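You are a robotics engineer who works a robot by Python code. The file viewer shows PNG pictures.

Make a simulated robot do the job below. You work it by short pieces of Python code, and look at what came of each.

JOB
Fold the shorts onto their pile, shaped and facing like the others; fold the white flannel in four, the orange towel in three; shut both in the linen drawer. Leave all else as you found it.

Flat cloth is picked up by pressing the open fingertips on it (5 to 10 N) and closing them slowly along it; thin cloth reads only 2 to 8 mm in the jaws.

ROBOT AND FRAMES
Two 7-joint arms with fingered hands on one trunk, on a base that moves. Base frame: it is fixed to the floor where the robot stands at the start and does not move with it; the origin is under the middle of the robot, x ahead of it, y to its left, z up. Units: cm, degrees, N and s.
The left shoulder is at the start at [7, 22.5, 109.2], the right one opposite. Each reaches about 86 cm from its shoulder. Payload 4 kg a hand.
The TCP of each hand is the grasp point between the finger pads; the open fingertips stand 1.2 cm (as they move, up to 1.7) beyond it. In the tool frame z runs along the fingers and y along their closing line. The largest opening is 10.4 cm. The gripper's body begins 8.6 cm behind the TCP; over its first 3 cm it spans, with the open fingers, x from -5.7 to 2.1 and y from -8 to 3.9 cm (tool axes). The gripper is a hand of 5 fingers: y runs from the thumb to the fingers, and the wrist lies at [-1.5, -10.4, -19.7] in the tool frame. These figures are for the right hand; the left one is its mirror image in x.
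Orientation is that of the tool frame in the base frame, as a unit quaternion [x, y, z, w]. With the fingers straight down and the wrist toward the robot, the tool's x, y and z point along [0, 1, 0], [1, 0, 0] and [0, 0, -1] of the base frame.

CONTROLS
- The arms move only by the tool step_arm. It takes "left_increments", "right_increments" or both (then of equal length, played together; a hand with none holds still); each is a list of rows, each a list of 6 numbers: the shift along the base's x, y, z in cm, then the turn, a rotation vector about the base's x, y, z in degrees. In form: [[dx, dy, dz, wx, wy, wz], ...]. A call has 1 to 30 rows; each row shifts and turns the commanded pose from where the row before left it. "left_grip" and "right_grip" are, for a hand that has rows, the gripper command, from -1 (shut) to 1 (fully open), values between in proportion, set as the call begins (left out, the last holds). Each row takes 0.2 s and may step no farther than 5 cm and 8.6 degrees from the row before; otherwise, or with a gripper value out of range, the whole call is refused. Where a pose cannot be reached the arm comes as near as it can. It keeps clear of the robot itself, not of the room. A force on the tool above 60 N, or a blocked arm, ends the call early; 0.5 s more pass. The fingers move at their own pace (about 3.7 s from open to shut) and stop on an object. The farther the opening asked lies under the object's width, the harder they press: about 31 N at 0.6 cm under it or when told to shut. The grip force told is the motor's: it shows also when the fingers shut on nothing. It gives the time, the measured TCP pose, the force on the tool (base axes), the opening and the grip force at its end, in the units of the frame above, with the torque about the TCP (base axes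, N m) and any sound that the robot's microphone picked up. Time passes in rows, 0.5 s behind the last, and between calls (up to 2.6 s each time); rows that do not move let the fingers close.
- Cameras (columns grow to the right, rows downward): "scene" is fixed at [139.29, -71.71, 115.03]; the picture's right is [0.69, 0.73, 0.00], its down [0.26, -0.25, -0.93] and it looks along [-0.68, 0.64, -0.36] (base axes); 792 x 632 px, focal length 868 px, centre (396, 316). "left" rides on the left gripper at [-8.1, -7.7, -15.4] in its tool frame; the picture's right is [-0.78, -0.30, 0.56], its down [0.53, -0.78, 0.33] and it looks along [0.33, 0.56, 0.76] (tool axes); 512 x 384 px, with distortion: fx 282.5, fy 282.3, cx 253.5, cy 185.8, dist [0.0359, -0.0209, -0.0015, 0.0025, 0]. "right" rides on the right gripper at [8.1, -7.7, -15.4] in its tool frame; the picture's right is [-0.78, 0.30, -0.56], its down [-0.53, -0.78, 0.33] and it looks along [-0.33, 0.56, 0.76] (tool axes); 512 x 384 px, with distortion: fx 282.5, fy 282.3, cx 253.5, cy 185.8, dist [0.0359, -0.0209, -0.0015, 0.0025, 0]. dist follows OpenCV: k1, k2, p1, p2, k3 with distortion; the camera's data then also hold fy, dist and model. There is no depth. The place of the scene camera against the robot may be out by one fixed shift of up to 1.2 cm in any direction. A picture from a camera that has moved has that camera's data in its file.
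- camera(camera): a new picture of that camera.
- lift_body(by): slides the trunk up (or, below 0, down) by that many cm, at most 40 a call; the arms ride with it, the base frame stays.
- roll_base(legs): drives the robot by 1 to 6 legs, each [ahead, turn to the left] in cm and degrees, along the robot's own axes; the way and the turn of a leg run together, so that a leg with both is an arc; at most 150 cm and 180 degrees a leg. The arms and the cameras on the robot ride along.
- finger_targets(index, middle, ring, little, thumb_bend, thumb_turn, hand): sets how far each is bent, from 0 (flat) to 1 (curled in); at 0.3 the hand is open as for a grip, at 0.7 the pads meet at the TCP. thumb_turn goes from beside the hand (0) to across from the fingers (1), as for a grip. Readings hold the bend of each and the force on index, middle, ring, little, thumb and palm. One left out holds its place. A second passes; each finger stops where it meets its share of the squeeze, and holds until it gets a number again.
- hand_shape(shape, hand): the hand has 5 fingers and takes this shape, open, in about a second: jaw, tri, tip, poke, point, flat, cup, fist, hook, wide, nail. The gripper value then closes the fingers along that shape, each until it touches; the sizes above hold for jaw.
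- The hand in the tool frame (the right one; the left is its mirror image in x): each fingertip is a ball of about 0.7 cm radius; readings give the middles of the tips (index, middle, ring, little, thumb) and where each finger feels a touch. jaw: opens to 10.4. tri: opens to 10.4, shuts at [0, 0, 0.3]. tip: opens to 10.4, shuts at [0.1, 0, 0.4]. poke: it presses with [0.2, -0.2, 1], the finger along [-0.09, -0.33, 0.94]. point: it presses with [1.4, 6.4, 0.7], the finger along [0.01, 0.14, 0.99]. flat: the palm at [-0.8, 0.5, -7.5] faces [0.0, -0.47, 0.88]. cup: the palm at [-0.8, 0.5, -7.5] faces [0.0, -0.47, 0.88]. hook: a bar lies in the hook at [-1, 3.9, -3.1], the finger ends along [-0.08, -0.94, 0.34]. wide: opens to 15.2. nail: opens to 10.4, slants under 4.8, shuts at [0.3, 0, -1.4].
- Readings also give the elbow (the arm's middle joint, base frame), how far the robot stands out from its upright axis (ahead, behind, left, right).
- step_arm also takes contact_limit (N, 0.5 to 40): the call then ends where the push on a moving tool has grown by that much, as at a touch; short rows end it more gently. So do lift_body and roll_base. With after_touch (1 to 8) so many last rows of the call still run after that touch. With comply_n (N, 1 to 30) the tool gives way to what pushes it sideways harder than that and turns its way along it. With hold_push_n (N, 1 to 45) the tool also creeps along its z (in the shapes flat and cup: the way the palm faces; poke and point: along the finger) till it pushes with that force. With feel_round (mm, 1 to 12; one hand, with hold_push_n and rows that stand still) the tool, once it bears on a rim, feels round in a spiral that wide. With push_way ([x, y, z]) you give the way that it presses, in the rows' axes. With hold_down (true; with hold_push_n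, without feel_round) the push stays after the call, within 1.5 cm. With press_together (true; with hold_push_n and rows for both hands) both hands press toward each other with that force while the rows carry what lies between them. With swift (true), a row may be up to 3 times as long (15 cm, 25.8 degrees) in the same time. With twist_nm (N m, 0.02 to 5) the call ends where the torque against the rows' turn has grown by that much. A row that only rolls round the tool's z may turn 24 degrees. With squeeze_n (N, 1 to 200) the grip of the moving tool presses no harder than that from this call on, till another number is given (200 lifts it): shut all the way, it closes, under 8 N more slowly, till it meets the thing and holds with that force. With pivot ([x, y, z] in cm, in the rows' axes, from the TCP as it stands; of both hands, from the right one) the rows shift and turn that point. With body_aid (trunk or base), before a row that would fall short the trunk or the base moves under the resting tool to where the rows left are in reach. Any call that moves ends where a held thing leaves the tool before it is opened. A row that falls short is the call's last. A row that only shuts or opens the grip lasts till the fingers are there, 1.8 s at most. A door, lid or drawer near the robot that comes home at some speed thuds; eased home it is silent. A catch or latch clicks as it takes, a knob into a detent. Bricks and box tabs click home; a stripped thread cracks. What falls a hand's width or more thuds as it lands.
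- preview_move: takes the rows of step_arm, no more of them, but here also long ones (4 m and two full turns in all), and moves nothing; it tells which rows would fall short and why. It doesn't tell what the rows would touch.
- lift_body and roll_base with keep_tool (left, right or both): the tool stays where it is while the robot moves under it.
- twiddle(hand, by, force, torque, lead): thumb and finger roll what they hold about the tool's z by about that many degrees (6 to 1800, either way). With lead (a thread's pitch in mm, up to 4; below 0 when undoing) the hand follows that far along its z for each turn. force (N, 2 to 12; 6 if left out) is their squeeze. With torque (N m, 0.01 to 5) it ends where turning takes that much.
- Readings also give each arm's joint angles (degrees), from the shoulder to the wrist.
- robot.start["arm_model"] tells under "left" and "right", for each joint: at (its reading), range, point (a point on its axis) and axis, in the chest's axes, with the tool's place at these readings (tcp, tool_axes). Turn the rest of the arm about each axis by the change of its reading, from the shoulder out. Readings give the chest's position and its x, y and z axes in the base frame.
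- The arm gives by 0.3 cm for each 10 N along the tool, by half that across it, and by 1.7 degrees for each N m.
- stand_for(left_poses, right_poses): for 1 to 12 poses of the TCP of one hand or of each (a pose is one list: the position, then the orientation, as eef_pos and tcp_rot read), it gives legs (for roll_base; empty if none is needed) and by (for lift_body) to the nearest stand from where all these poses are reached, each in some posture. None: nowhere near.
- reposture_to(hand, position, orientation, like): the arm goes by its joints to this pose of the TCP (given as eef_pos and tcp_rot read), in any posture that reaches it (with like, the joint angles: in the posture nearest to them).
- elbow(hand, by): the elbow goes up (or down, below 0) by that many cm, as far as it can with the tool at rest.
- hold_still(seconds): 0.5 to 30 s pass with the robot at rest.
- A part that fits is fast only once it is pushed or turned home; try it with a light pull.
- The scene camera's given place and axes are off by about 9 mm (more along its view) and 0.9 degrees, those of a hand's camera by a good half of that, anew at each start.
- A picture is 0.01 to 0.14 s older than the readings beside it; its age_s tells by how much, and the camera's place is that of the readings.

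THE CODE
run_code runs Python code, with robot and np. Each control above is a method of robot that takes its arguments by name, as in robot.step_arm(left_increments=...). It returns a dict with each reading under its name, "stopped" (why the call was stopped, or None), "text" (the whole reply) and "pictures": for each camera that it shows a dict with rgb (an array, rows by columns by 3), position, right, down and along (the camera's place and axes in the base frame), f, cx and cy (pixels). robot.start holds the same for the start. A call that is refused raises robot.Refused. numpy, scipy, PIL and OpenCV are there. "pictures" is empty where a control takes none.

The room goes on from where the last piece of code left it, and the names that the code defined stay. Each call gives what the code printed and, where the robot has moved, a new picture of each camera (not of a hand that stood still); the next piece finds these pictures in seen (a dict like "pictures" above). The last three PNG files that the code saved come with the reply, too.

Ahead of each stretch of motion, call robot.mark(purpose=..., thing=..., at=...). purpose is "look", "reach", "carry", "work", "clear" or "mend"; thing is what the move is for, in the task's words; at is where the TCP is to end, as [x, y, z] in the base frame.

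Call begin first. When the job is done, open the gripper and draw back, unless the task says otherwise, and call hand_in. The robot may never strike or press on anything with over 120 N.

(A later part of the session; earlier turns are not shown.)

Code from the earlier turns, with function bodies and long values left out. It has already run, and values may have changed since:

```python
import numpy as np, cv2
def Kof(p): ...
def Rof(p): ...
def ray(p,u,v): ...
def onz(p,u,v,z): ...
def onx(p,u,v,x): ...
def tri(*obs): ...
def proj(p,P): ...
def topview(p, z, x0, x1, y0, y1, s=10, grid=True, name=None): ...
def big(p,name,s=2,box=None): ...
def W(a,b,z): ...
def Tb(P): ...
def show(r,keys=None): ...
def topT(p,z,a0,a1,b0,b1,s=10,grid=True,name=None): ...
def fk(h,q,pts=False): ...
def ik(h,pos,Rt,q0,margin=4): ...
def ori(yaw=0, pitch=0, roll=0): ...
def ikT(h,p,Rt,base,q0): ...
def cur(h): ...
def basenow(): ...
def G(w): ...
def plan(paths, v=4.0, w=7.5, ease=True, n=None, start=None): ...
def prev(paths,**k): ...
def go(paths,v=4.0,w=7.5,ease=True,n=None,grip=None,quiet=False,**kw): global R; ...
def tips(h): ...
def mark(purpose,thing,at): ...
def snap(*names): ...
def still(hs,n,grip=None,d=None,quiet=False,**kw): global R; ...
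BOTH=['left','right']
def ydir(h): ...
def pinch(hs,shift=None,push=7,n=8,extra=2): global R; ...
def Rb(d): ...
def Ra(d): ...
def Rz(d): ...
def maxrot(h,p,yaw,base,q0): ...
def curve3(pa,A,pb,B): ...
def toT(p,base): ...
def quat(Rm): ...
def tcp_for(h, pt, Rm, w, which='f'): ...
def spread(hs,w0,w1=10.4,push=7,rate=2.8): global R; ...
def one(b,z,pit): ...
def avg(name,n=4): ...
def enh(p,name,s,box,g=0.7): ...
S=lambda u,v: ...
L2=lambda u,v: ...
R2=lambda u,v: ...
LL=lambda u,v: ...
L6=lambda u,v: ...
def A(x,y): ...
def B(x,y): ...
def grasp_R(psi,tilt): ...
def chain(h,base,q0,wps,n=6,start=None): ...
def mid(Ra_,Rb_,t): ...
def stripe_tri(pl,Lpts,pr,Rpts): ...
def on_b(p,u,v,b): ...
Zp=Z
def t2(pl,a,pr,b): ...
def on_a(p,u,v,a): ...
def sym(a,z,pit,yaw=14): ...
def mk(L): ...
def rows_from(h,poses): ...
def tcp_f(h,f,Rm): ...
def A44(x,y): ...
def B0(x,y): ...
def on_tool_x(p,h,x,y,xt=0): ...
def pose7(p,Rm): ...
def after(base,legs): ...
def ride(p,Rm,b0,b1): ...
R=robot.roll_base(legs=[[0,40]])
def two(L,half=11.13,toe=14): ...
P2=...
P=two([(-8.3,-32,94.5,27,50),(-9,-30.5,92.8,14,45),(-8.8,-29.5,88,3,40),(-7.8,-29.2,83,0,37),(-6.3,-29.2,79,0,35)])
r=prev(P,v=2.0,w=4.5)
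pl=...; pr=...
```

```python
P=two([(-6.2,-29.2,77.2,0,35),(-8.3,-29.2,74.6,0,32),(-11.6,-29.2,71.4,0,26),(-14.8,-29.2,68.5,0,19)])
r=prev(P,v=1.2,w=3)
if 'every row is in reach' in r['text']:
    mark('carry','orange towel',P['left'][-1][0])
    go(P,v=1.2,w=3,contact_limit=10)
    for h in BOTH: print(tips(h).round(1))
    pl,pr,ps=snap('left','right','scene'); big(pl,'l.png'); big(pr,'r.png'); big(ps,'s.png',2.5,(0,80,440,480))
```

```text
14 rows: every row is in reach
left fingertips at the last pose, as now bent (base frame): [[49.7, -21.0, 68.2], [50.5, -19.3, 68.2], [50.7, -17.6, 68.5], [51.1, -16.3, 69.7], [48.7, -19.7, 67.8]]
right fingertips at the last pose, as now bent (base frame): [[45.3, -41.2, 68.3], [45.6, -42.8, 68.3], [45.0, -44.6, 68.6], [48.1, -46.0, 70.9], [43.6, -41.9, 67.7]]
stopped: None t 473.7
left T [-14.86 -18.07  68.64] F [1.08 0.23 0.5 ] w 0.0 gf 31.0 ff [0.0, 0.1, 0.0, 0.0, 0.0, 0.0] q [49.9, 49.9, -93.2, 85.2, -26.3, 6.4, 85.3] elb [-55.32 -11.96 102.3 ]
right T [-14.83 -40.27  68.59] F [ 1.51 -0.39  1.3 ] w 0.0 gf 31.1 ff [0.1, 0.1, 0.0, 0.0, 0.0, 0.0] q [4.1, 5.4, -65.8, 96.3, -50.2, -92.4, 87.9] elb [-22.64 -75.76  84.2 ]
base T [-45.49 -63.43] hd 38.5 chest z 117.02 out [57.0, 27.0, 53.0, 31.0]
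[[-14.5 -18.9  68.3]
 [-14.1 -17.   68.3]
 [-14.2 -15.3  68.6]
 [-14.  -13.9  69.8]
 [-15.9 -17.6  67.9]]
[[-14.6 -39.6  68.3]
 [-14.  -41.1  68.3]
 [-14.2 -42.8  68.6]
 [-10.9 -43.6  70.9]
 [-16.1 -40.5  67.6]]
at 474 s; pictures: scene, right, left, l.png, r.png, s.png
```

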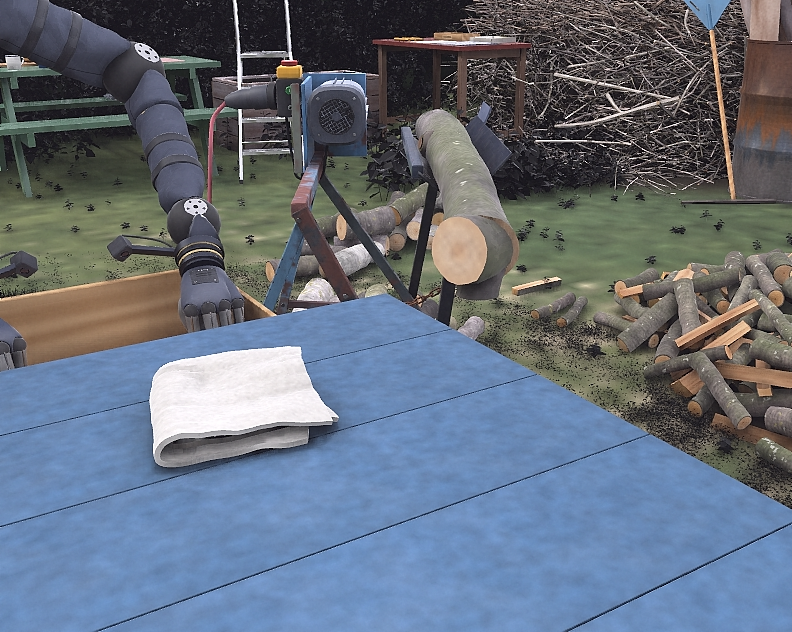

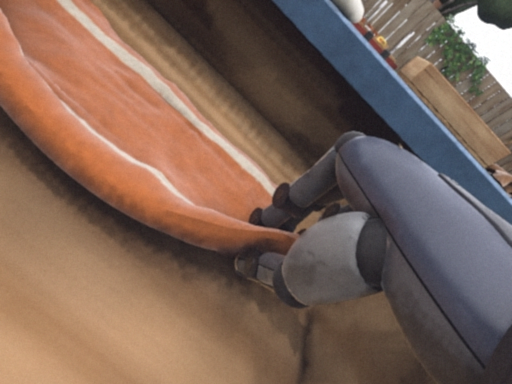

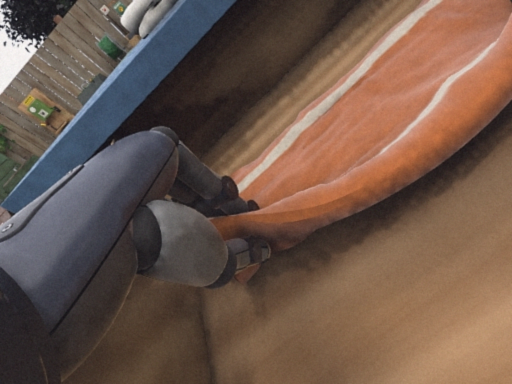

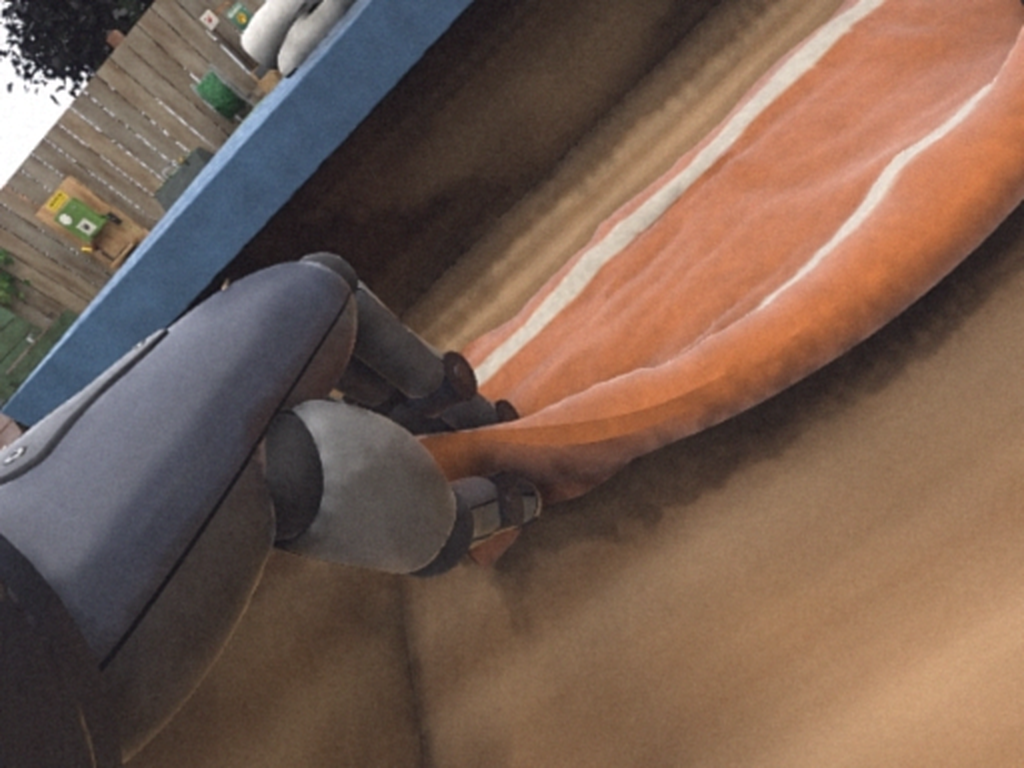

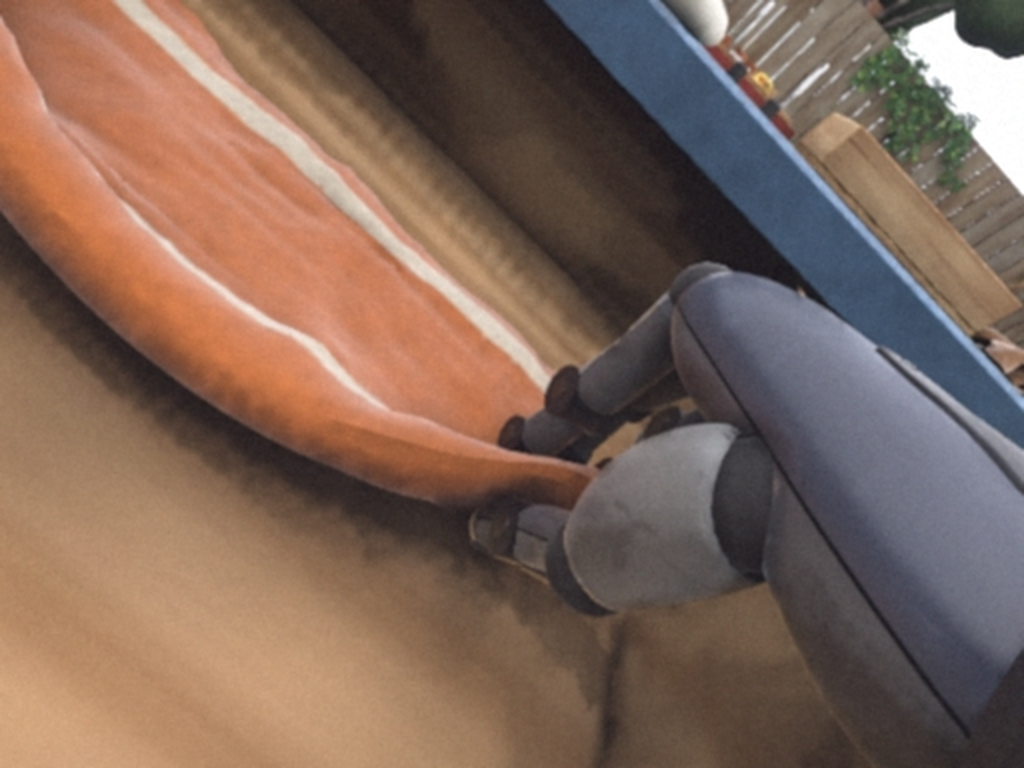

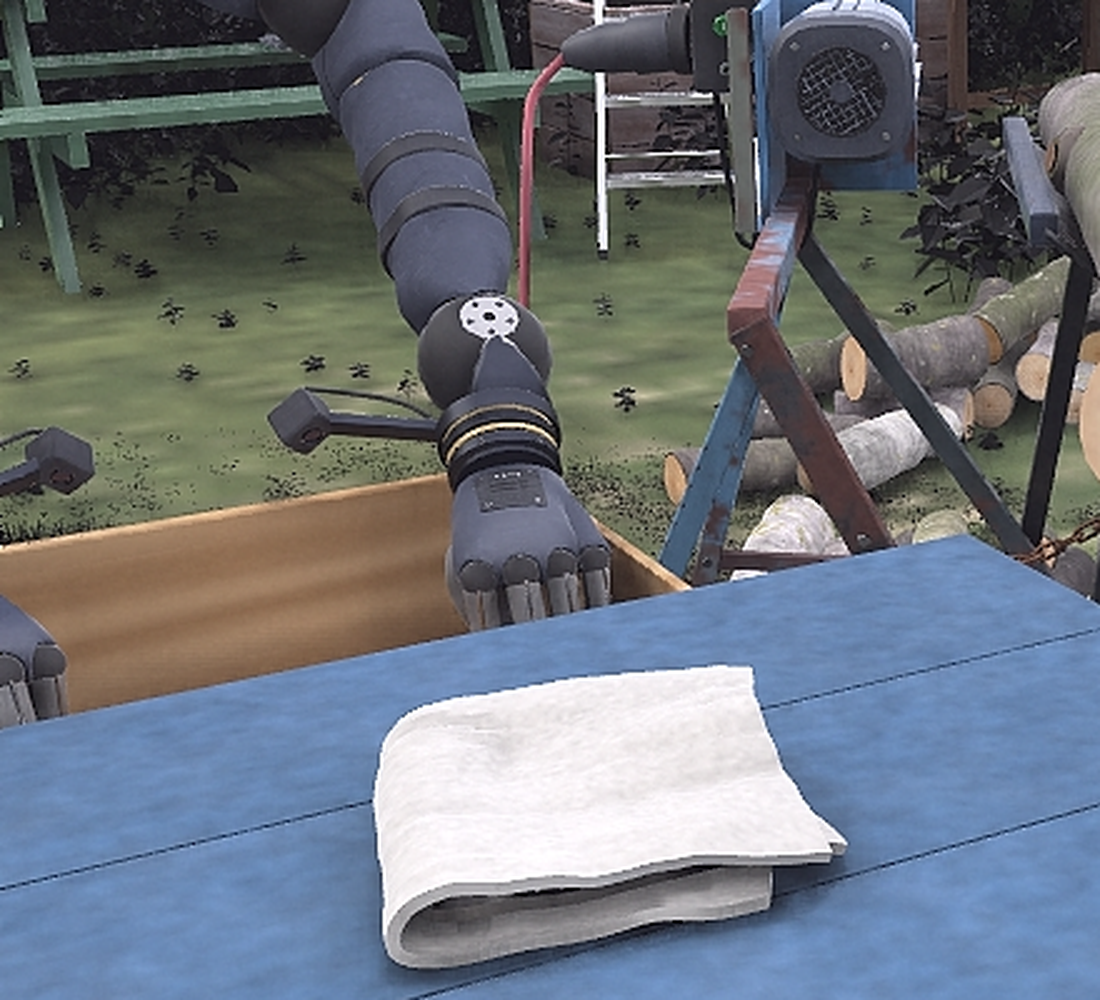

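```python
print('far edge',Zp(pl,640,192,67.5),Zp(pl,780,62,67.5),Zp(pr,340,165,67.5),Zp(pr,220,50,67.5))
print('stripe',Zp(pl,650,212,67.5),Zp(pr,330,183,67.5))
P=two([(-13.3,-29.2,68.1,0,22),(-9.8,-29.2,68.0,0,28)])
r=prev(P,v=0.9,w=2.5)
if 'every row is in reach' in r['text']:
    mark('carry','orange towel',P['left'][-1][0])
    go(P,v=0.9,w=2.5,contact_limit=10)
    for h in BOTH: print(tips(h).round(1))
    pl,pr,ps=snap('left','right','scene'); big(pl,'l.png'); big(pr,'r.png')
```

```text
far edge [ -4.7 -29.3  67.5] [ -4.8 -37.1  67.5] [ -5.1 -27.2  67.5] [ -4.9 -20.4  67.5]
stripe [ -6.6 -28.6  67.5] [ -6.8 -27.8  67.5]
8 rows: every row is in reach
left fingertips at the last pose, as now bent (base frame): [[54.6, -22.1, 67.6], [55.4, -20.4, 67.6], [55.7, -18.7, 67.9], [55.9, -17.3, 69.0], [53.7, -20.7, 67.0]]
right fingertips at the last pose, as now bent (base frame): [[50.2, -42.3, 67.7], [50.5, -44.0, 67.8], [49.9, -45.7, 68.0], [52.6, -47.1, 70.7], [48.7, -42.9, 66.9]]
stopped: None t 476.3
left T [ -9.89 -18.09  68.  ] F [-1.7  -0.16  3.5 ] w 0.0 gf 30.9 ff [0.0, 0.1, 0.1, 0.0, 0.0, 0.1] q [36.2, 40.6, -71.0, 72.7, -28.7, 17.0, 76.3] elb [-53.98 -15.87  96.2 ]
right T [ -9.87 -40.31  68.06] F [0.15 0.75 0.4 ] w 0.0 gf 30.5 ff [0.0, 0.1, 0.0, 0.0, 0.0, 0.0] q [7.2, 9.0, -66.6, 91.8, -54.6, -88.5, 93.6] elb [-20.09 -76.24  84.5 ]
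base T [-45.49 -63.43] hd 38.5 chest z 117.04 out [61.0, 27.0, 50.0, 33.0]
[[ -9.5 -18.9  67.8]
 [ -9.  -17.   67.6]
 [ -9.2 -15.4  68. ]
 [ -9.2 -13.9  69.1]
 [-10.7 -17.8  67.1]]
[[ -9.6 -39.5  67.8]
 [ -9.  -41.1  67.9]
 [ -9.2 -42.8  68.1]
 [ -6.3 -43.7  70.8]
 [-11.  -40.5  66.9]]
at 476 s; pictures: scene, right, left, l.png, r.png
```

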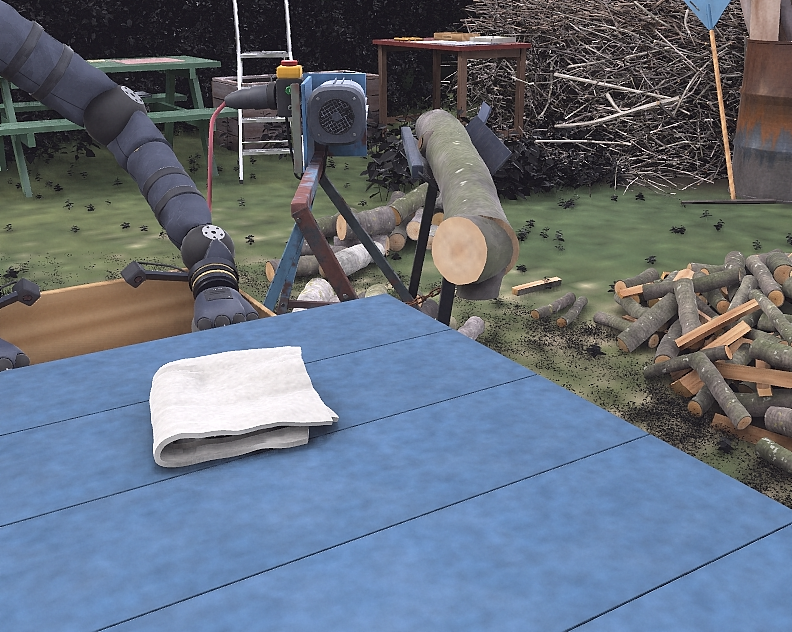

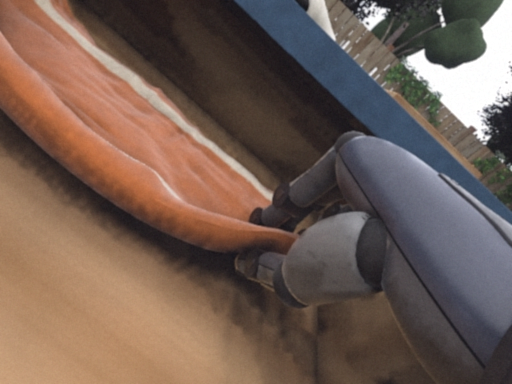

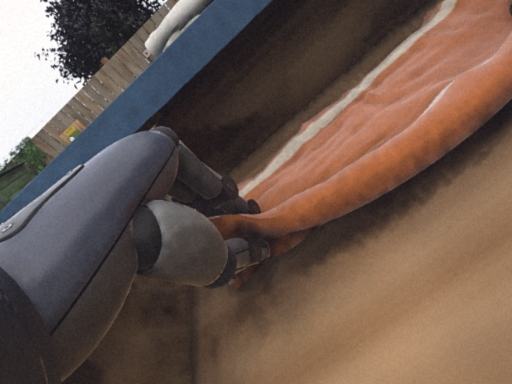

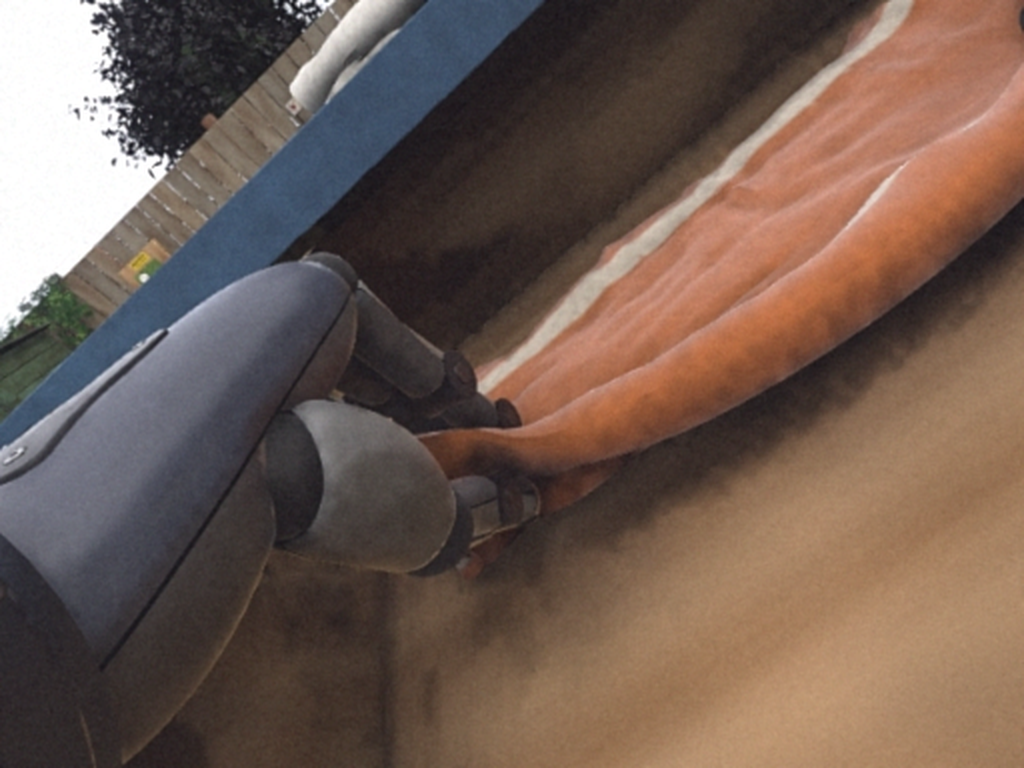

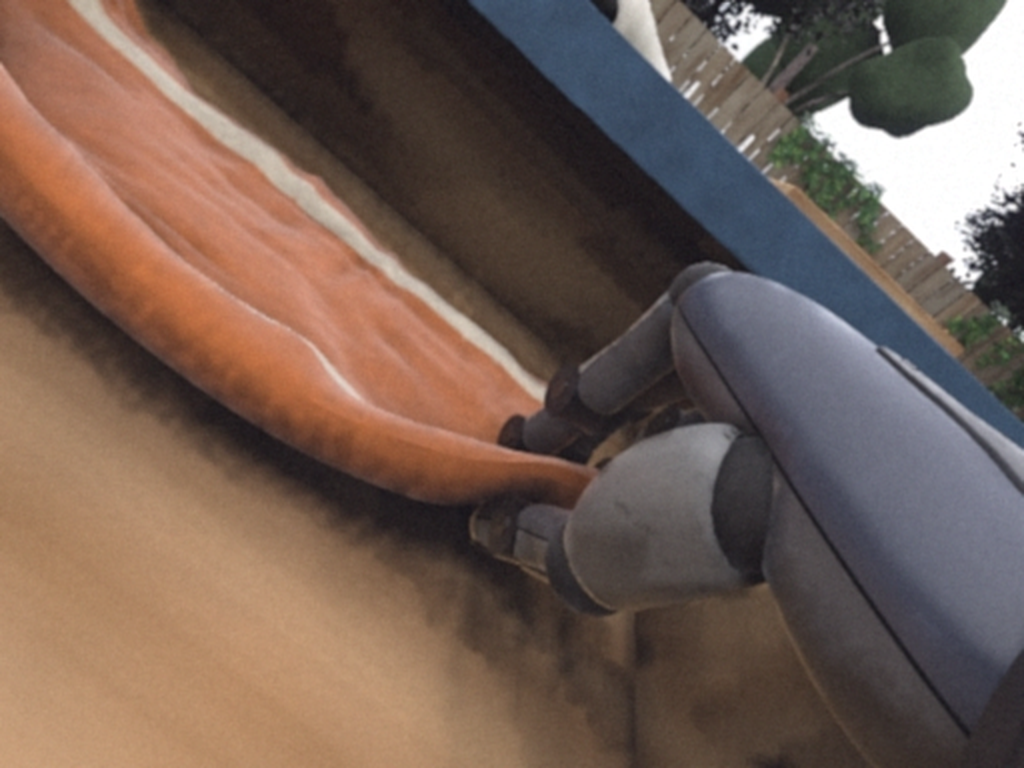

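```python
print('far edge',Zp(pl,650,215,67.5),Zp(pl,780,112,67.5),Zp(pr,330,188,67.5),Zp(pr,200,95,67.5))
print('stripe',Zp(pl,660,228,67.5),Zp(pr,320,210,67.5))
print('curl',Zp(pl,600,488,66),Zp(pl,470,580,66))
P=two([(-10.9,-29.2,69.4,0,27)])
mark('clear','orange towel',P['left'][-1][0])
go(P,n=10,ease=False,grip={'left':5.2,'right':5.2})
for h in BOTH: print(tips(h).round(1))
pl,pr,ps=snap('left','right','scene'); big(pl,'l.png'); big(pr,'r.png')
```

```text
far edge [  0.7 -29.2  67.5] [ -0.2 -36.1  67.5] [  0.5 -27.1  67.5] [ -1.2 -21.1  67.5]
stripe [ -1.3 -28.8  67.5] [ -2.1 -28.1  67.5]
curl [-10.7 -20.1  66. ] [-10.2 -14.5  66. ]
stopped: None t 478.8
left T [-10.81 -18.06  69.36] F [ 1.32 -0.44 -0.7 ] w 5.24 gf 0.0 ff [0.0, 0.1, 0.0, 0.0, 0.0, 0.1] q [37.7, 43.9, -73.4, 77.5, -28.7, 14.7, 78.5] elb [-55.01 -14.86  97.5 ]
right T [-10.83 -40.34  69.28] F [ 0.2   0.04 -0.9 ] w 5.21 gf 0.1 ff [0.1, 0.1, 0.2, 0.1, 0.0, 0.1] q [6.6, 8.2, -66.6, 94.1, -55.0, -90.8, 91.2] elb [-20.62 -76.15  84.41]
base T [-45.5  -63.44] hd 38.5 chest z 117.04 out [61.0, 27.0, 51.0, 32.0]
[[ -7.9 -19.4  70.5]
 [ -7.4 -17.8  70.6]
 [ -7.2 -16.2  70.7]
 [ -7.3 -14.5  72.1]
 [-13.6 -17.3  67.6]]
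[[ -7.8 -39.   70.6]
 [ -7.5 -40.7  70.4]
 [ -7.2 -42.3  70.7]
 [ -7.3 -43.8  72. ]
 [-13.6 -41.1  67.4]]
at 479 s; pictures: scene, right, left, l.png, r.png
```

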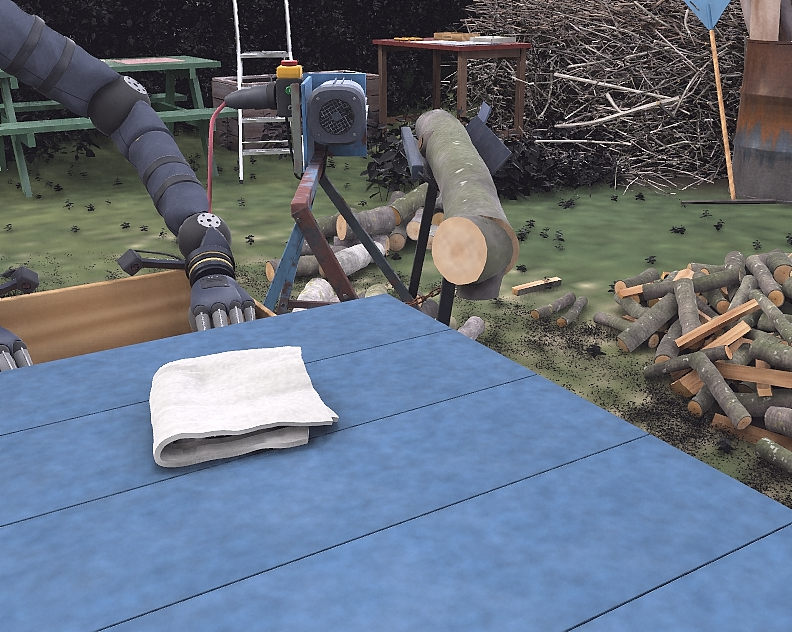

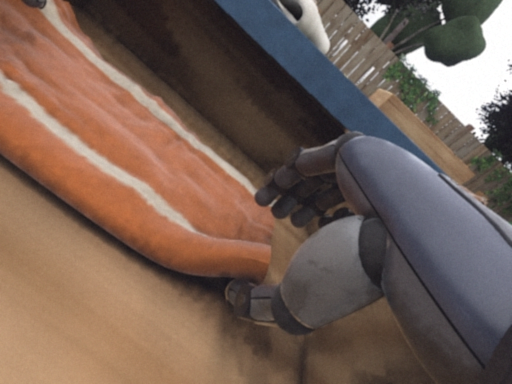

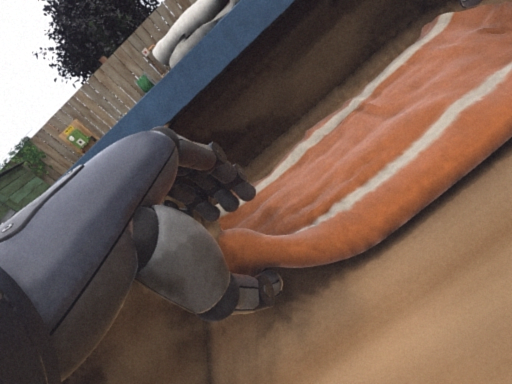

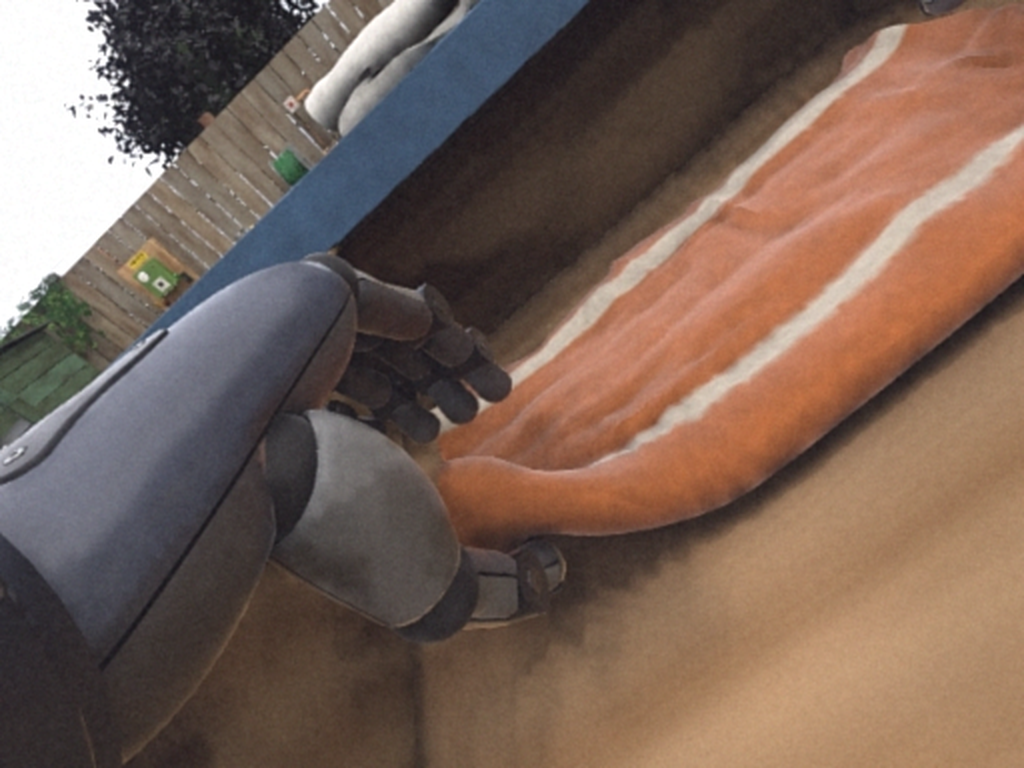

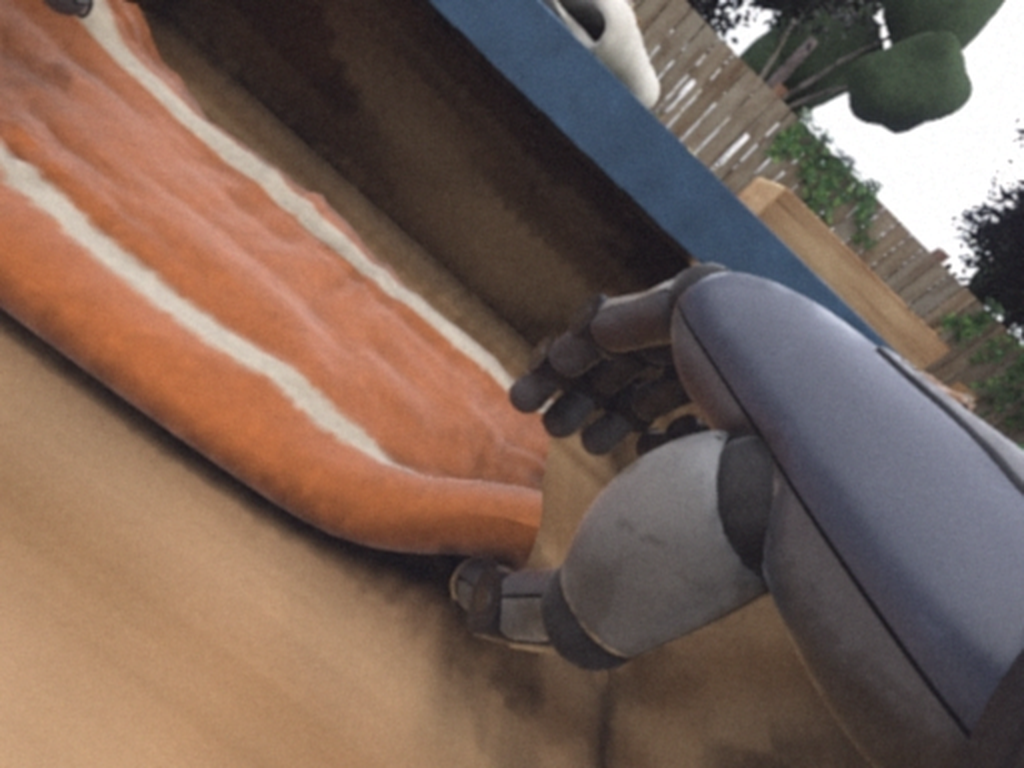

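```python
P=two([(-12.5,-29.2,69.3,0,23),(-14.2,-29.2,69.5,0,20),(-15,-29.2,72,0,19),(-15,-29.2,78,0,19)])
r=prev(P,v=1.3,w=3)
if 'every row is in reach' in r['text']:
    mark('clear','orange towel',P['left'][-1][0])
    go(P,v=1.3,w=3)
    pl,pr,ps=snap('left','right','scene'); big(pl,'l.png'); big(pr,'r.png')
    pl99,pr99=pl,pr
```

```text
11 rows: every row is in reach
left fingertips at the last pose, as now bent (base frame): [[52.0, -22.1, 78.6], [52.8, -20.6, 78.6], [53.3, -19.1, 78.9], [53.9, -17.6, 80.2], [46.5, -18.8, 76.6]]
right fingertips at the last pose, as now bent (base frame): [[48.0, -41.2, 78.8], [48.0, -42.9, 78.7], [48.1, -44.5, 79.0], [47.8, -46.0, 80.3], [41.6, -42.0, 76.6]]
stopped: None t 481.4
left T [-15.06 -17.99  77.97] F [-0.61 -0.03  0.1 ] w 5.24 gf 0.1 ff [0.0, 0.0, 0.0, 0.0, 0.0, 0.1] q [74.4, 56.4, -113.9, 100.4, -25.4, 0.5, 96.9] elb [-55.73  -9.09 111.  ]
right T [-15.03 -40.29  78.08] F [ 0.15  0.75 -0.9 ] w 5.21 gf 0.1 ff [0.1, 0.0, 0.0, 0.1, 0.0, 0.0] q [6.6, 4.2, -65.9, 111.7, -50.2, -103.5, 74.4] elb [-22.03 -74.3   84.4 ]
base T [-45.5  -63.44] hd 38.5 chest z 117.09 out [58.0, 27.0, 57.0, 31.0]
at 481 s; pictures: scene, right, left, l.png, r.png
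```

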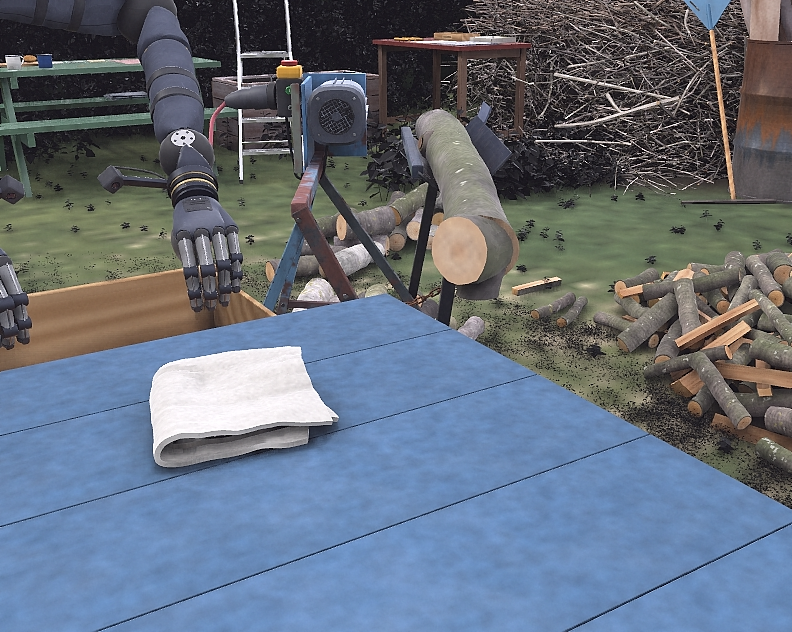

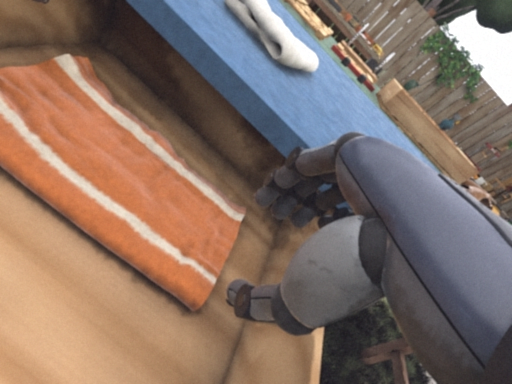

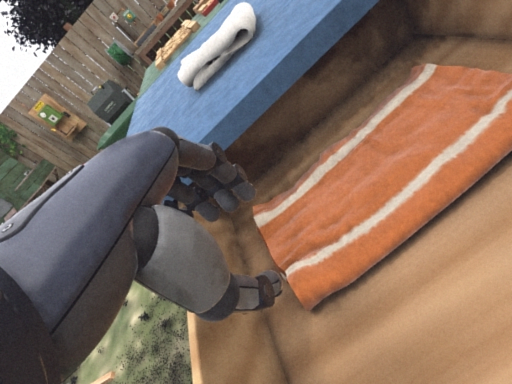

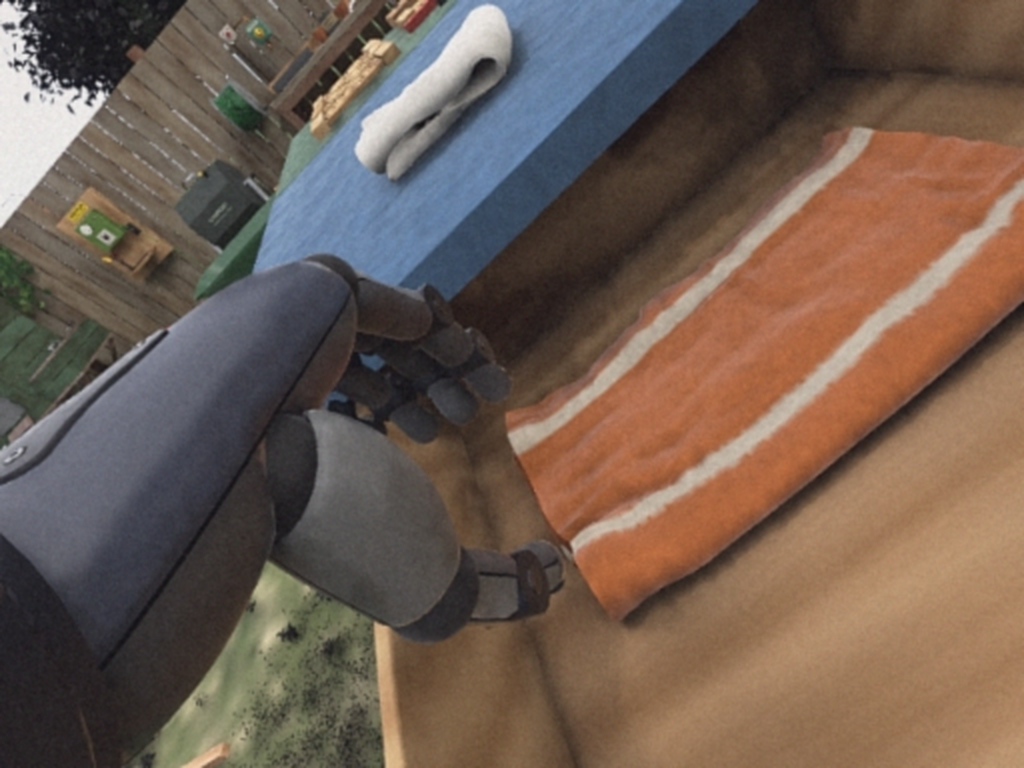

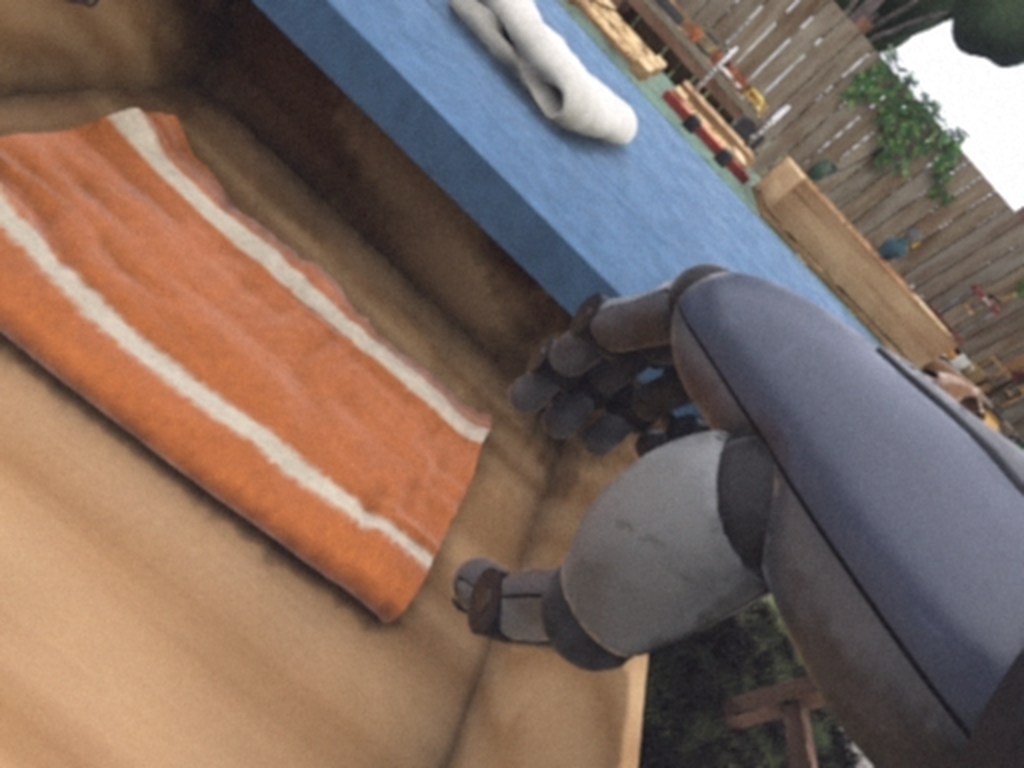

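```python
print('near edge',Zp(pl,622,620,66.3),Zp(pl,850,445,66.3),Zp(pr,390,622,66.3),Zp(pr,100,410,66.3))
print('far corners',t2(pl,(506,412),pr,(178,115)),t2(pl,(826,134),pr,(490,414)))
print('stripe ends',t2(pl,(514,443),pr,(122,113)),t2(pl,(862,130),pr,(484,436)))
b0=basenow()
wr=[((-12,-39,86),ori(22,19)),((0,-35,90),ori(30,15)),((14,-29,89),ori(35,8)),((20.5,-27,86),ori(35,5)),((20.5,-27,82),ori(35,5)),((4,-27,82),ori(45,5)),((-2,-27,88),ori(30,30)),((-6,-27,81),ori(15,52)),((0.5,-27,80.4),ori(15,55)),((0,-27,94),ori(20,50)),((-22,-17,90),ori(90,35)),((-24,-15,78),ori(100,35)),((-24,-24,68.5),ori(100,20))]
chain('right',b0,R['right_joint angles'],wr)
chain('left',b0,R['left_joint angles'],[((-20,-15,86),ori(-14,22)),((-42,-8,88),ori(-10,25)),((-46,-25,80),ori(0,34)),((-37.2,-30,70.5),ori(0,36)),((-3.2,-30,70.5),ori(0,36))])
r=prev({'right':wr[:4]},v=3.5,w=6)
```

```text
near edge [-14.1 -15.3  66.3] [-14.3 -27.9  66.3] [-14.2 -42.7  66.3] [-15.  -27.4  66.3]
far corners (array([  0.57, -15.74,  68.79]), 0.06) (array([  1.68, -41.61,  67.18]), 0.2)
stripe ends (array([ -3.06, -15.48,  69.19]), 0.17) (array([ -0.98, -41.89,  67.61]), 0.25)
right [-12. -39.  86.] [  14.    5.  -61.  123.  -42. -106.   59.] err 0.0 jump 3 elb [-18. -72.  85.]
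right [  0. -35.  90.] [ 27.   8. -42. 117. -16. -97.  46.] err 0.0 jump 5 elb [-11. -69.  88.]
right [ 14. -29.  89.] [ 43.   8. -31.  84.   4. -80.  33.] err 0.0 jump 7 elb [ -5. -65.  94.]
right [ 20.5 -27.   86. ] [ 52.   5. -30.  61.   8. -68.  28.] err 0.0 jump 5 elb [ -4. -62.  98.]
right [ 20.5 -27.   82. ] [ 50.   5. -30.  57.   7. -62.  29.] err 0.0 jump 1 elb [ -4. -62.  97.]
right [  4. -27.  82.] [ 34.   5. -38.  88.   2. -77.  33.] err 0.0 jump 7 elb [-10. -65.  91.]
right [ -2. -27.  88.] [ 24.  -0. -50. 102. -37. -81.  56.] err 0.0 jump 7 elb [-15. -66.  88.]
right [ -6. -27.  81.] [ 20.  -7. -65.  75. -74. -88.  90.] err 0.0 jump 7 elb [-20. -64.  87.]
right [  0.5 -27.   80.4] [ 25.  -3. -63.  70. -72. -83.  95.] err 0.0 jump 1 elb [-17. -65.  88.]
right [  0. -27.  94.] [ 28.  -1. -57.  98. -59. -84.  67.] err 0.0 jump 6 elb [-14. -65.  89.]
right [-22. -17.  90.] [ 44.   7. -73. 102.   2. -44.  44.] err 0.0 jump 13 elb [ -7. -64.  94.]
right [-24. -15.  78.] [ 40.   4. -80.  80.   1. -18.  42.] err 0.0 jump 5 elb [ -9. -63.  92.]
right [-24.  -24.   68.5] [ 39.  11. -89.  84.   6. -26.  41.] err 0.0 jump 2 elb [ -7. -67.  92.]
left [-20. -15.  86.] [  88.   70. -120.  109.  -27.    9.  100.] err 0.0 jump 3 elb [-63. -10. 116.]
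left [-42.  -8.  88.] [  87.  106. -117.  107.  -19.   40.   78.] err 0.0 jump 7 elb [-80. -21. 117.]
left [-46. -25.  80.] [  65.  103. -143.  123.   51.   43.  -13.] err 0.0 jump 42 elb [-79. -20. 118.]
left [-37.2 -30.   70.5] [  47.   65. -137.  112.   86.   62.  -40.] err 0.0 jump 10 elb [-64. -12. 106.]
left [ -3.2 -30.   70.5] [  60.   27. -118.   86.  126.   41.  -48.] err 0.0 jump 9 elb [-42. -15. 101.]
15 rows: every row is in reach
right fingertips at the last pose, as now bent (base frame): [[85.2, -34.4, 85.9], [85.8, -36.0, 85.8], [86.5, -37.4, 86.1], [87.1, -38.8, 87.4], [79.2, -37.6, 85.3]]
at 481 s; pictures: scene
```

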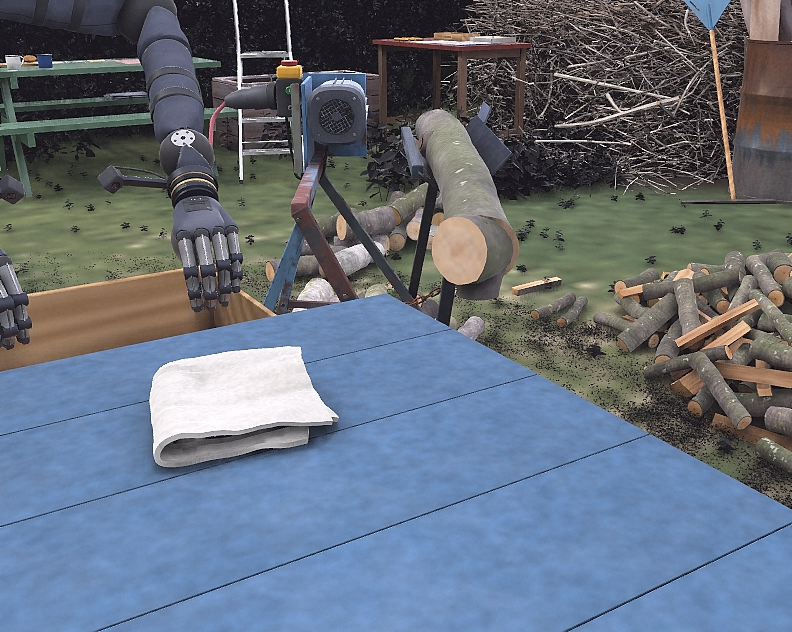

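```python
P={'right':[((-12,-39,86),ori(22,19)),((0,-35,90),ori(30,14)),((13,-29.5,90),ori(35,6)),((19.5,-27.5,88),ori(35,2))],
   'left':[((-17,-15.5,84),ori(-17,19)),((-21,-10,88),ori(-22,17)),((-25,-5,88),ori(-28,15)),((-27,-3,88),ori(-30,15))]}
r=prev(P,v=3.5,w=6)
if 'every row is in reach' in r['text']:
    mark('reach','white flannel',P['right'][-1][0])
    go(P,v=3.5,w=6,grip={'right':3.0})
    pl,pr,ps=snap('left','right','scene'); big(pl,'l.png'); big(pr,'r.png')
    topT(pr,82.5,5,37,-43,-11,25,name='t.png')
```

```text
14 rows: every row is in reach
left fingertips at the last pose, as now bent (base frame): [[42.8, -5.6, 88.4], [44.0, -4.4, 88.4], [45.0, -3.1, 88.7], [46.0, -1.9, 90.0], [38.4, -0.8, 86.9]]
right fingertips at the last pose, as now bent (base frame): [[84.1, -34.7, 87.7], [84.7, -36.3, 87.6], [85.4, -37.7, 87.9], [86.0, -39.0, 89.2], [78.1, -37.9, 87.5]]
stopped: None t 484.7
left T [-26.97  -3.03  88.01] F [ 0.06  0.22 -0.1 ] w 5.24 gf 0.1 ff [0.0, 0.1, 0.0, 0.1, 0.0, 0.0] q [96.4, 70.0, -122.1, 81.3, -23.0, 51.3, 86.0] elb [-62.86  -9.68 117.5 ]
right T [ 19.57 -27.51  88.02] F [-0.53  0.09  0.1 ] w 2.93 gf 0.1 ff [0.0, 0.1, 0.0, 0.0, 0.1, 0.0] q [55.9, 9.0, -36.5, 62.5, 16.4, -73.4, 31.5] elb [ -1.56 -62.39 100.1 ]
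base T [-45.5  -63.44] hd 38.5 chest z 117.1 out [79.0, 27.0, 60.0, 34.0]
at 485 s; pictures: scene, right, left, l.png, r.png, t.png
```

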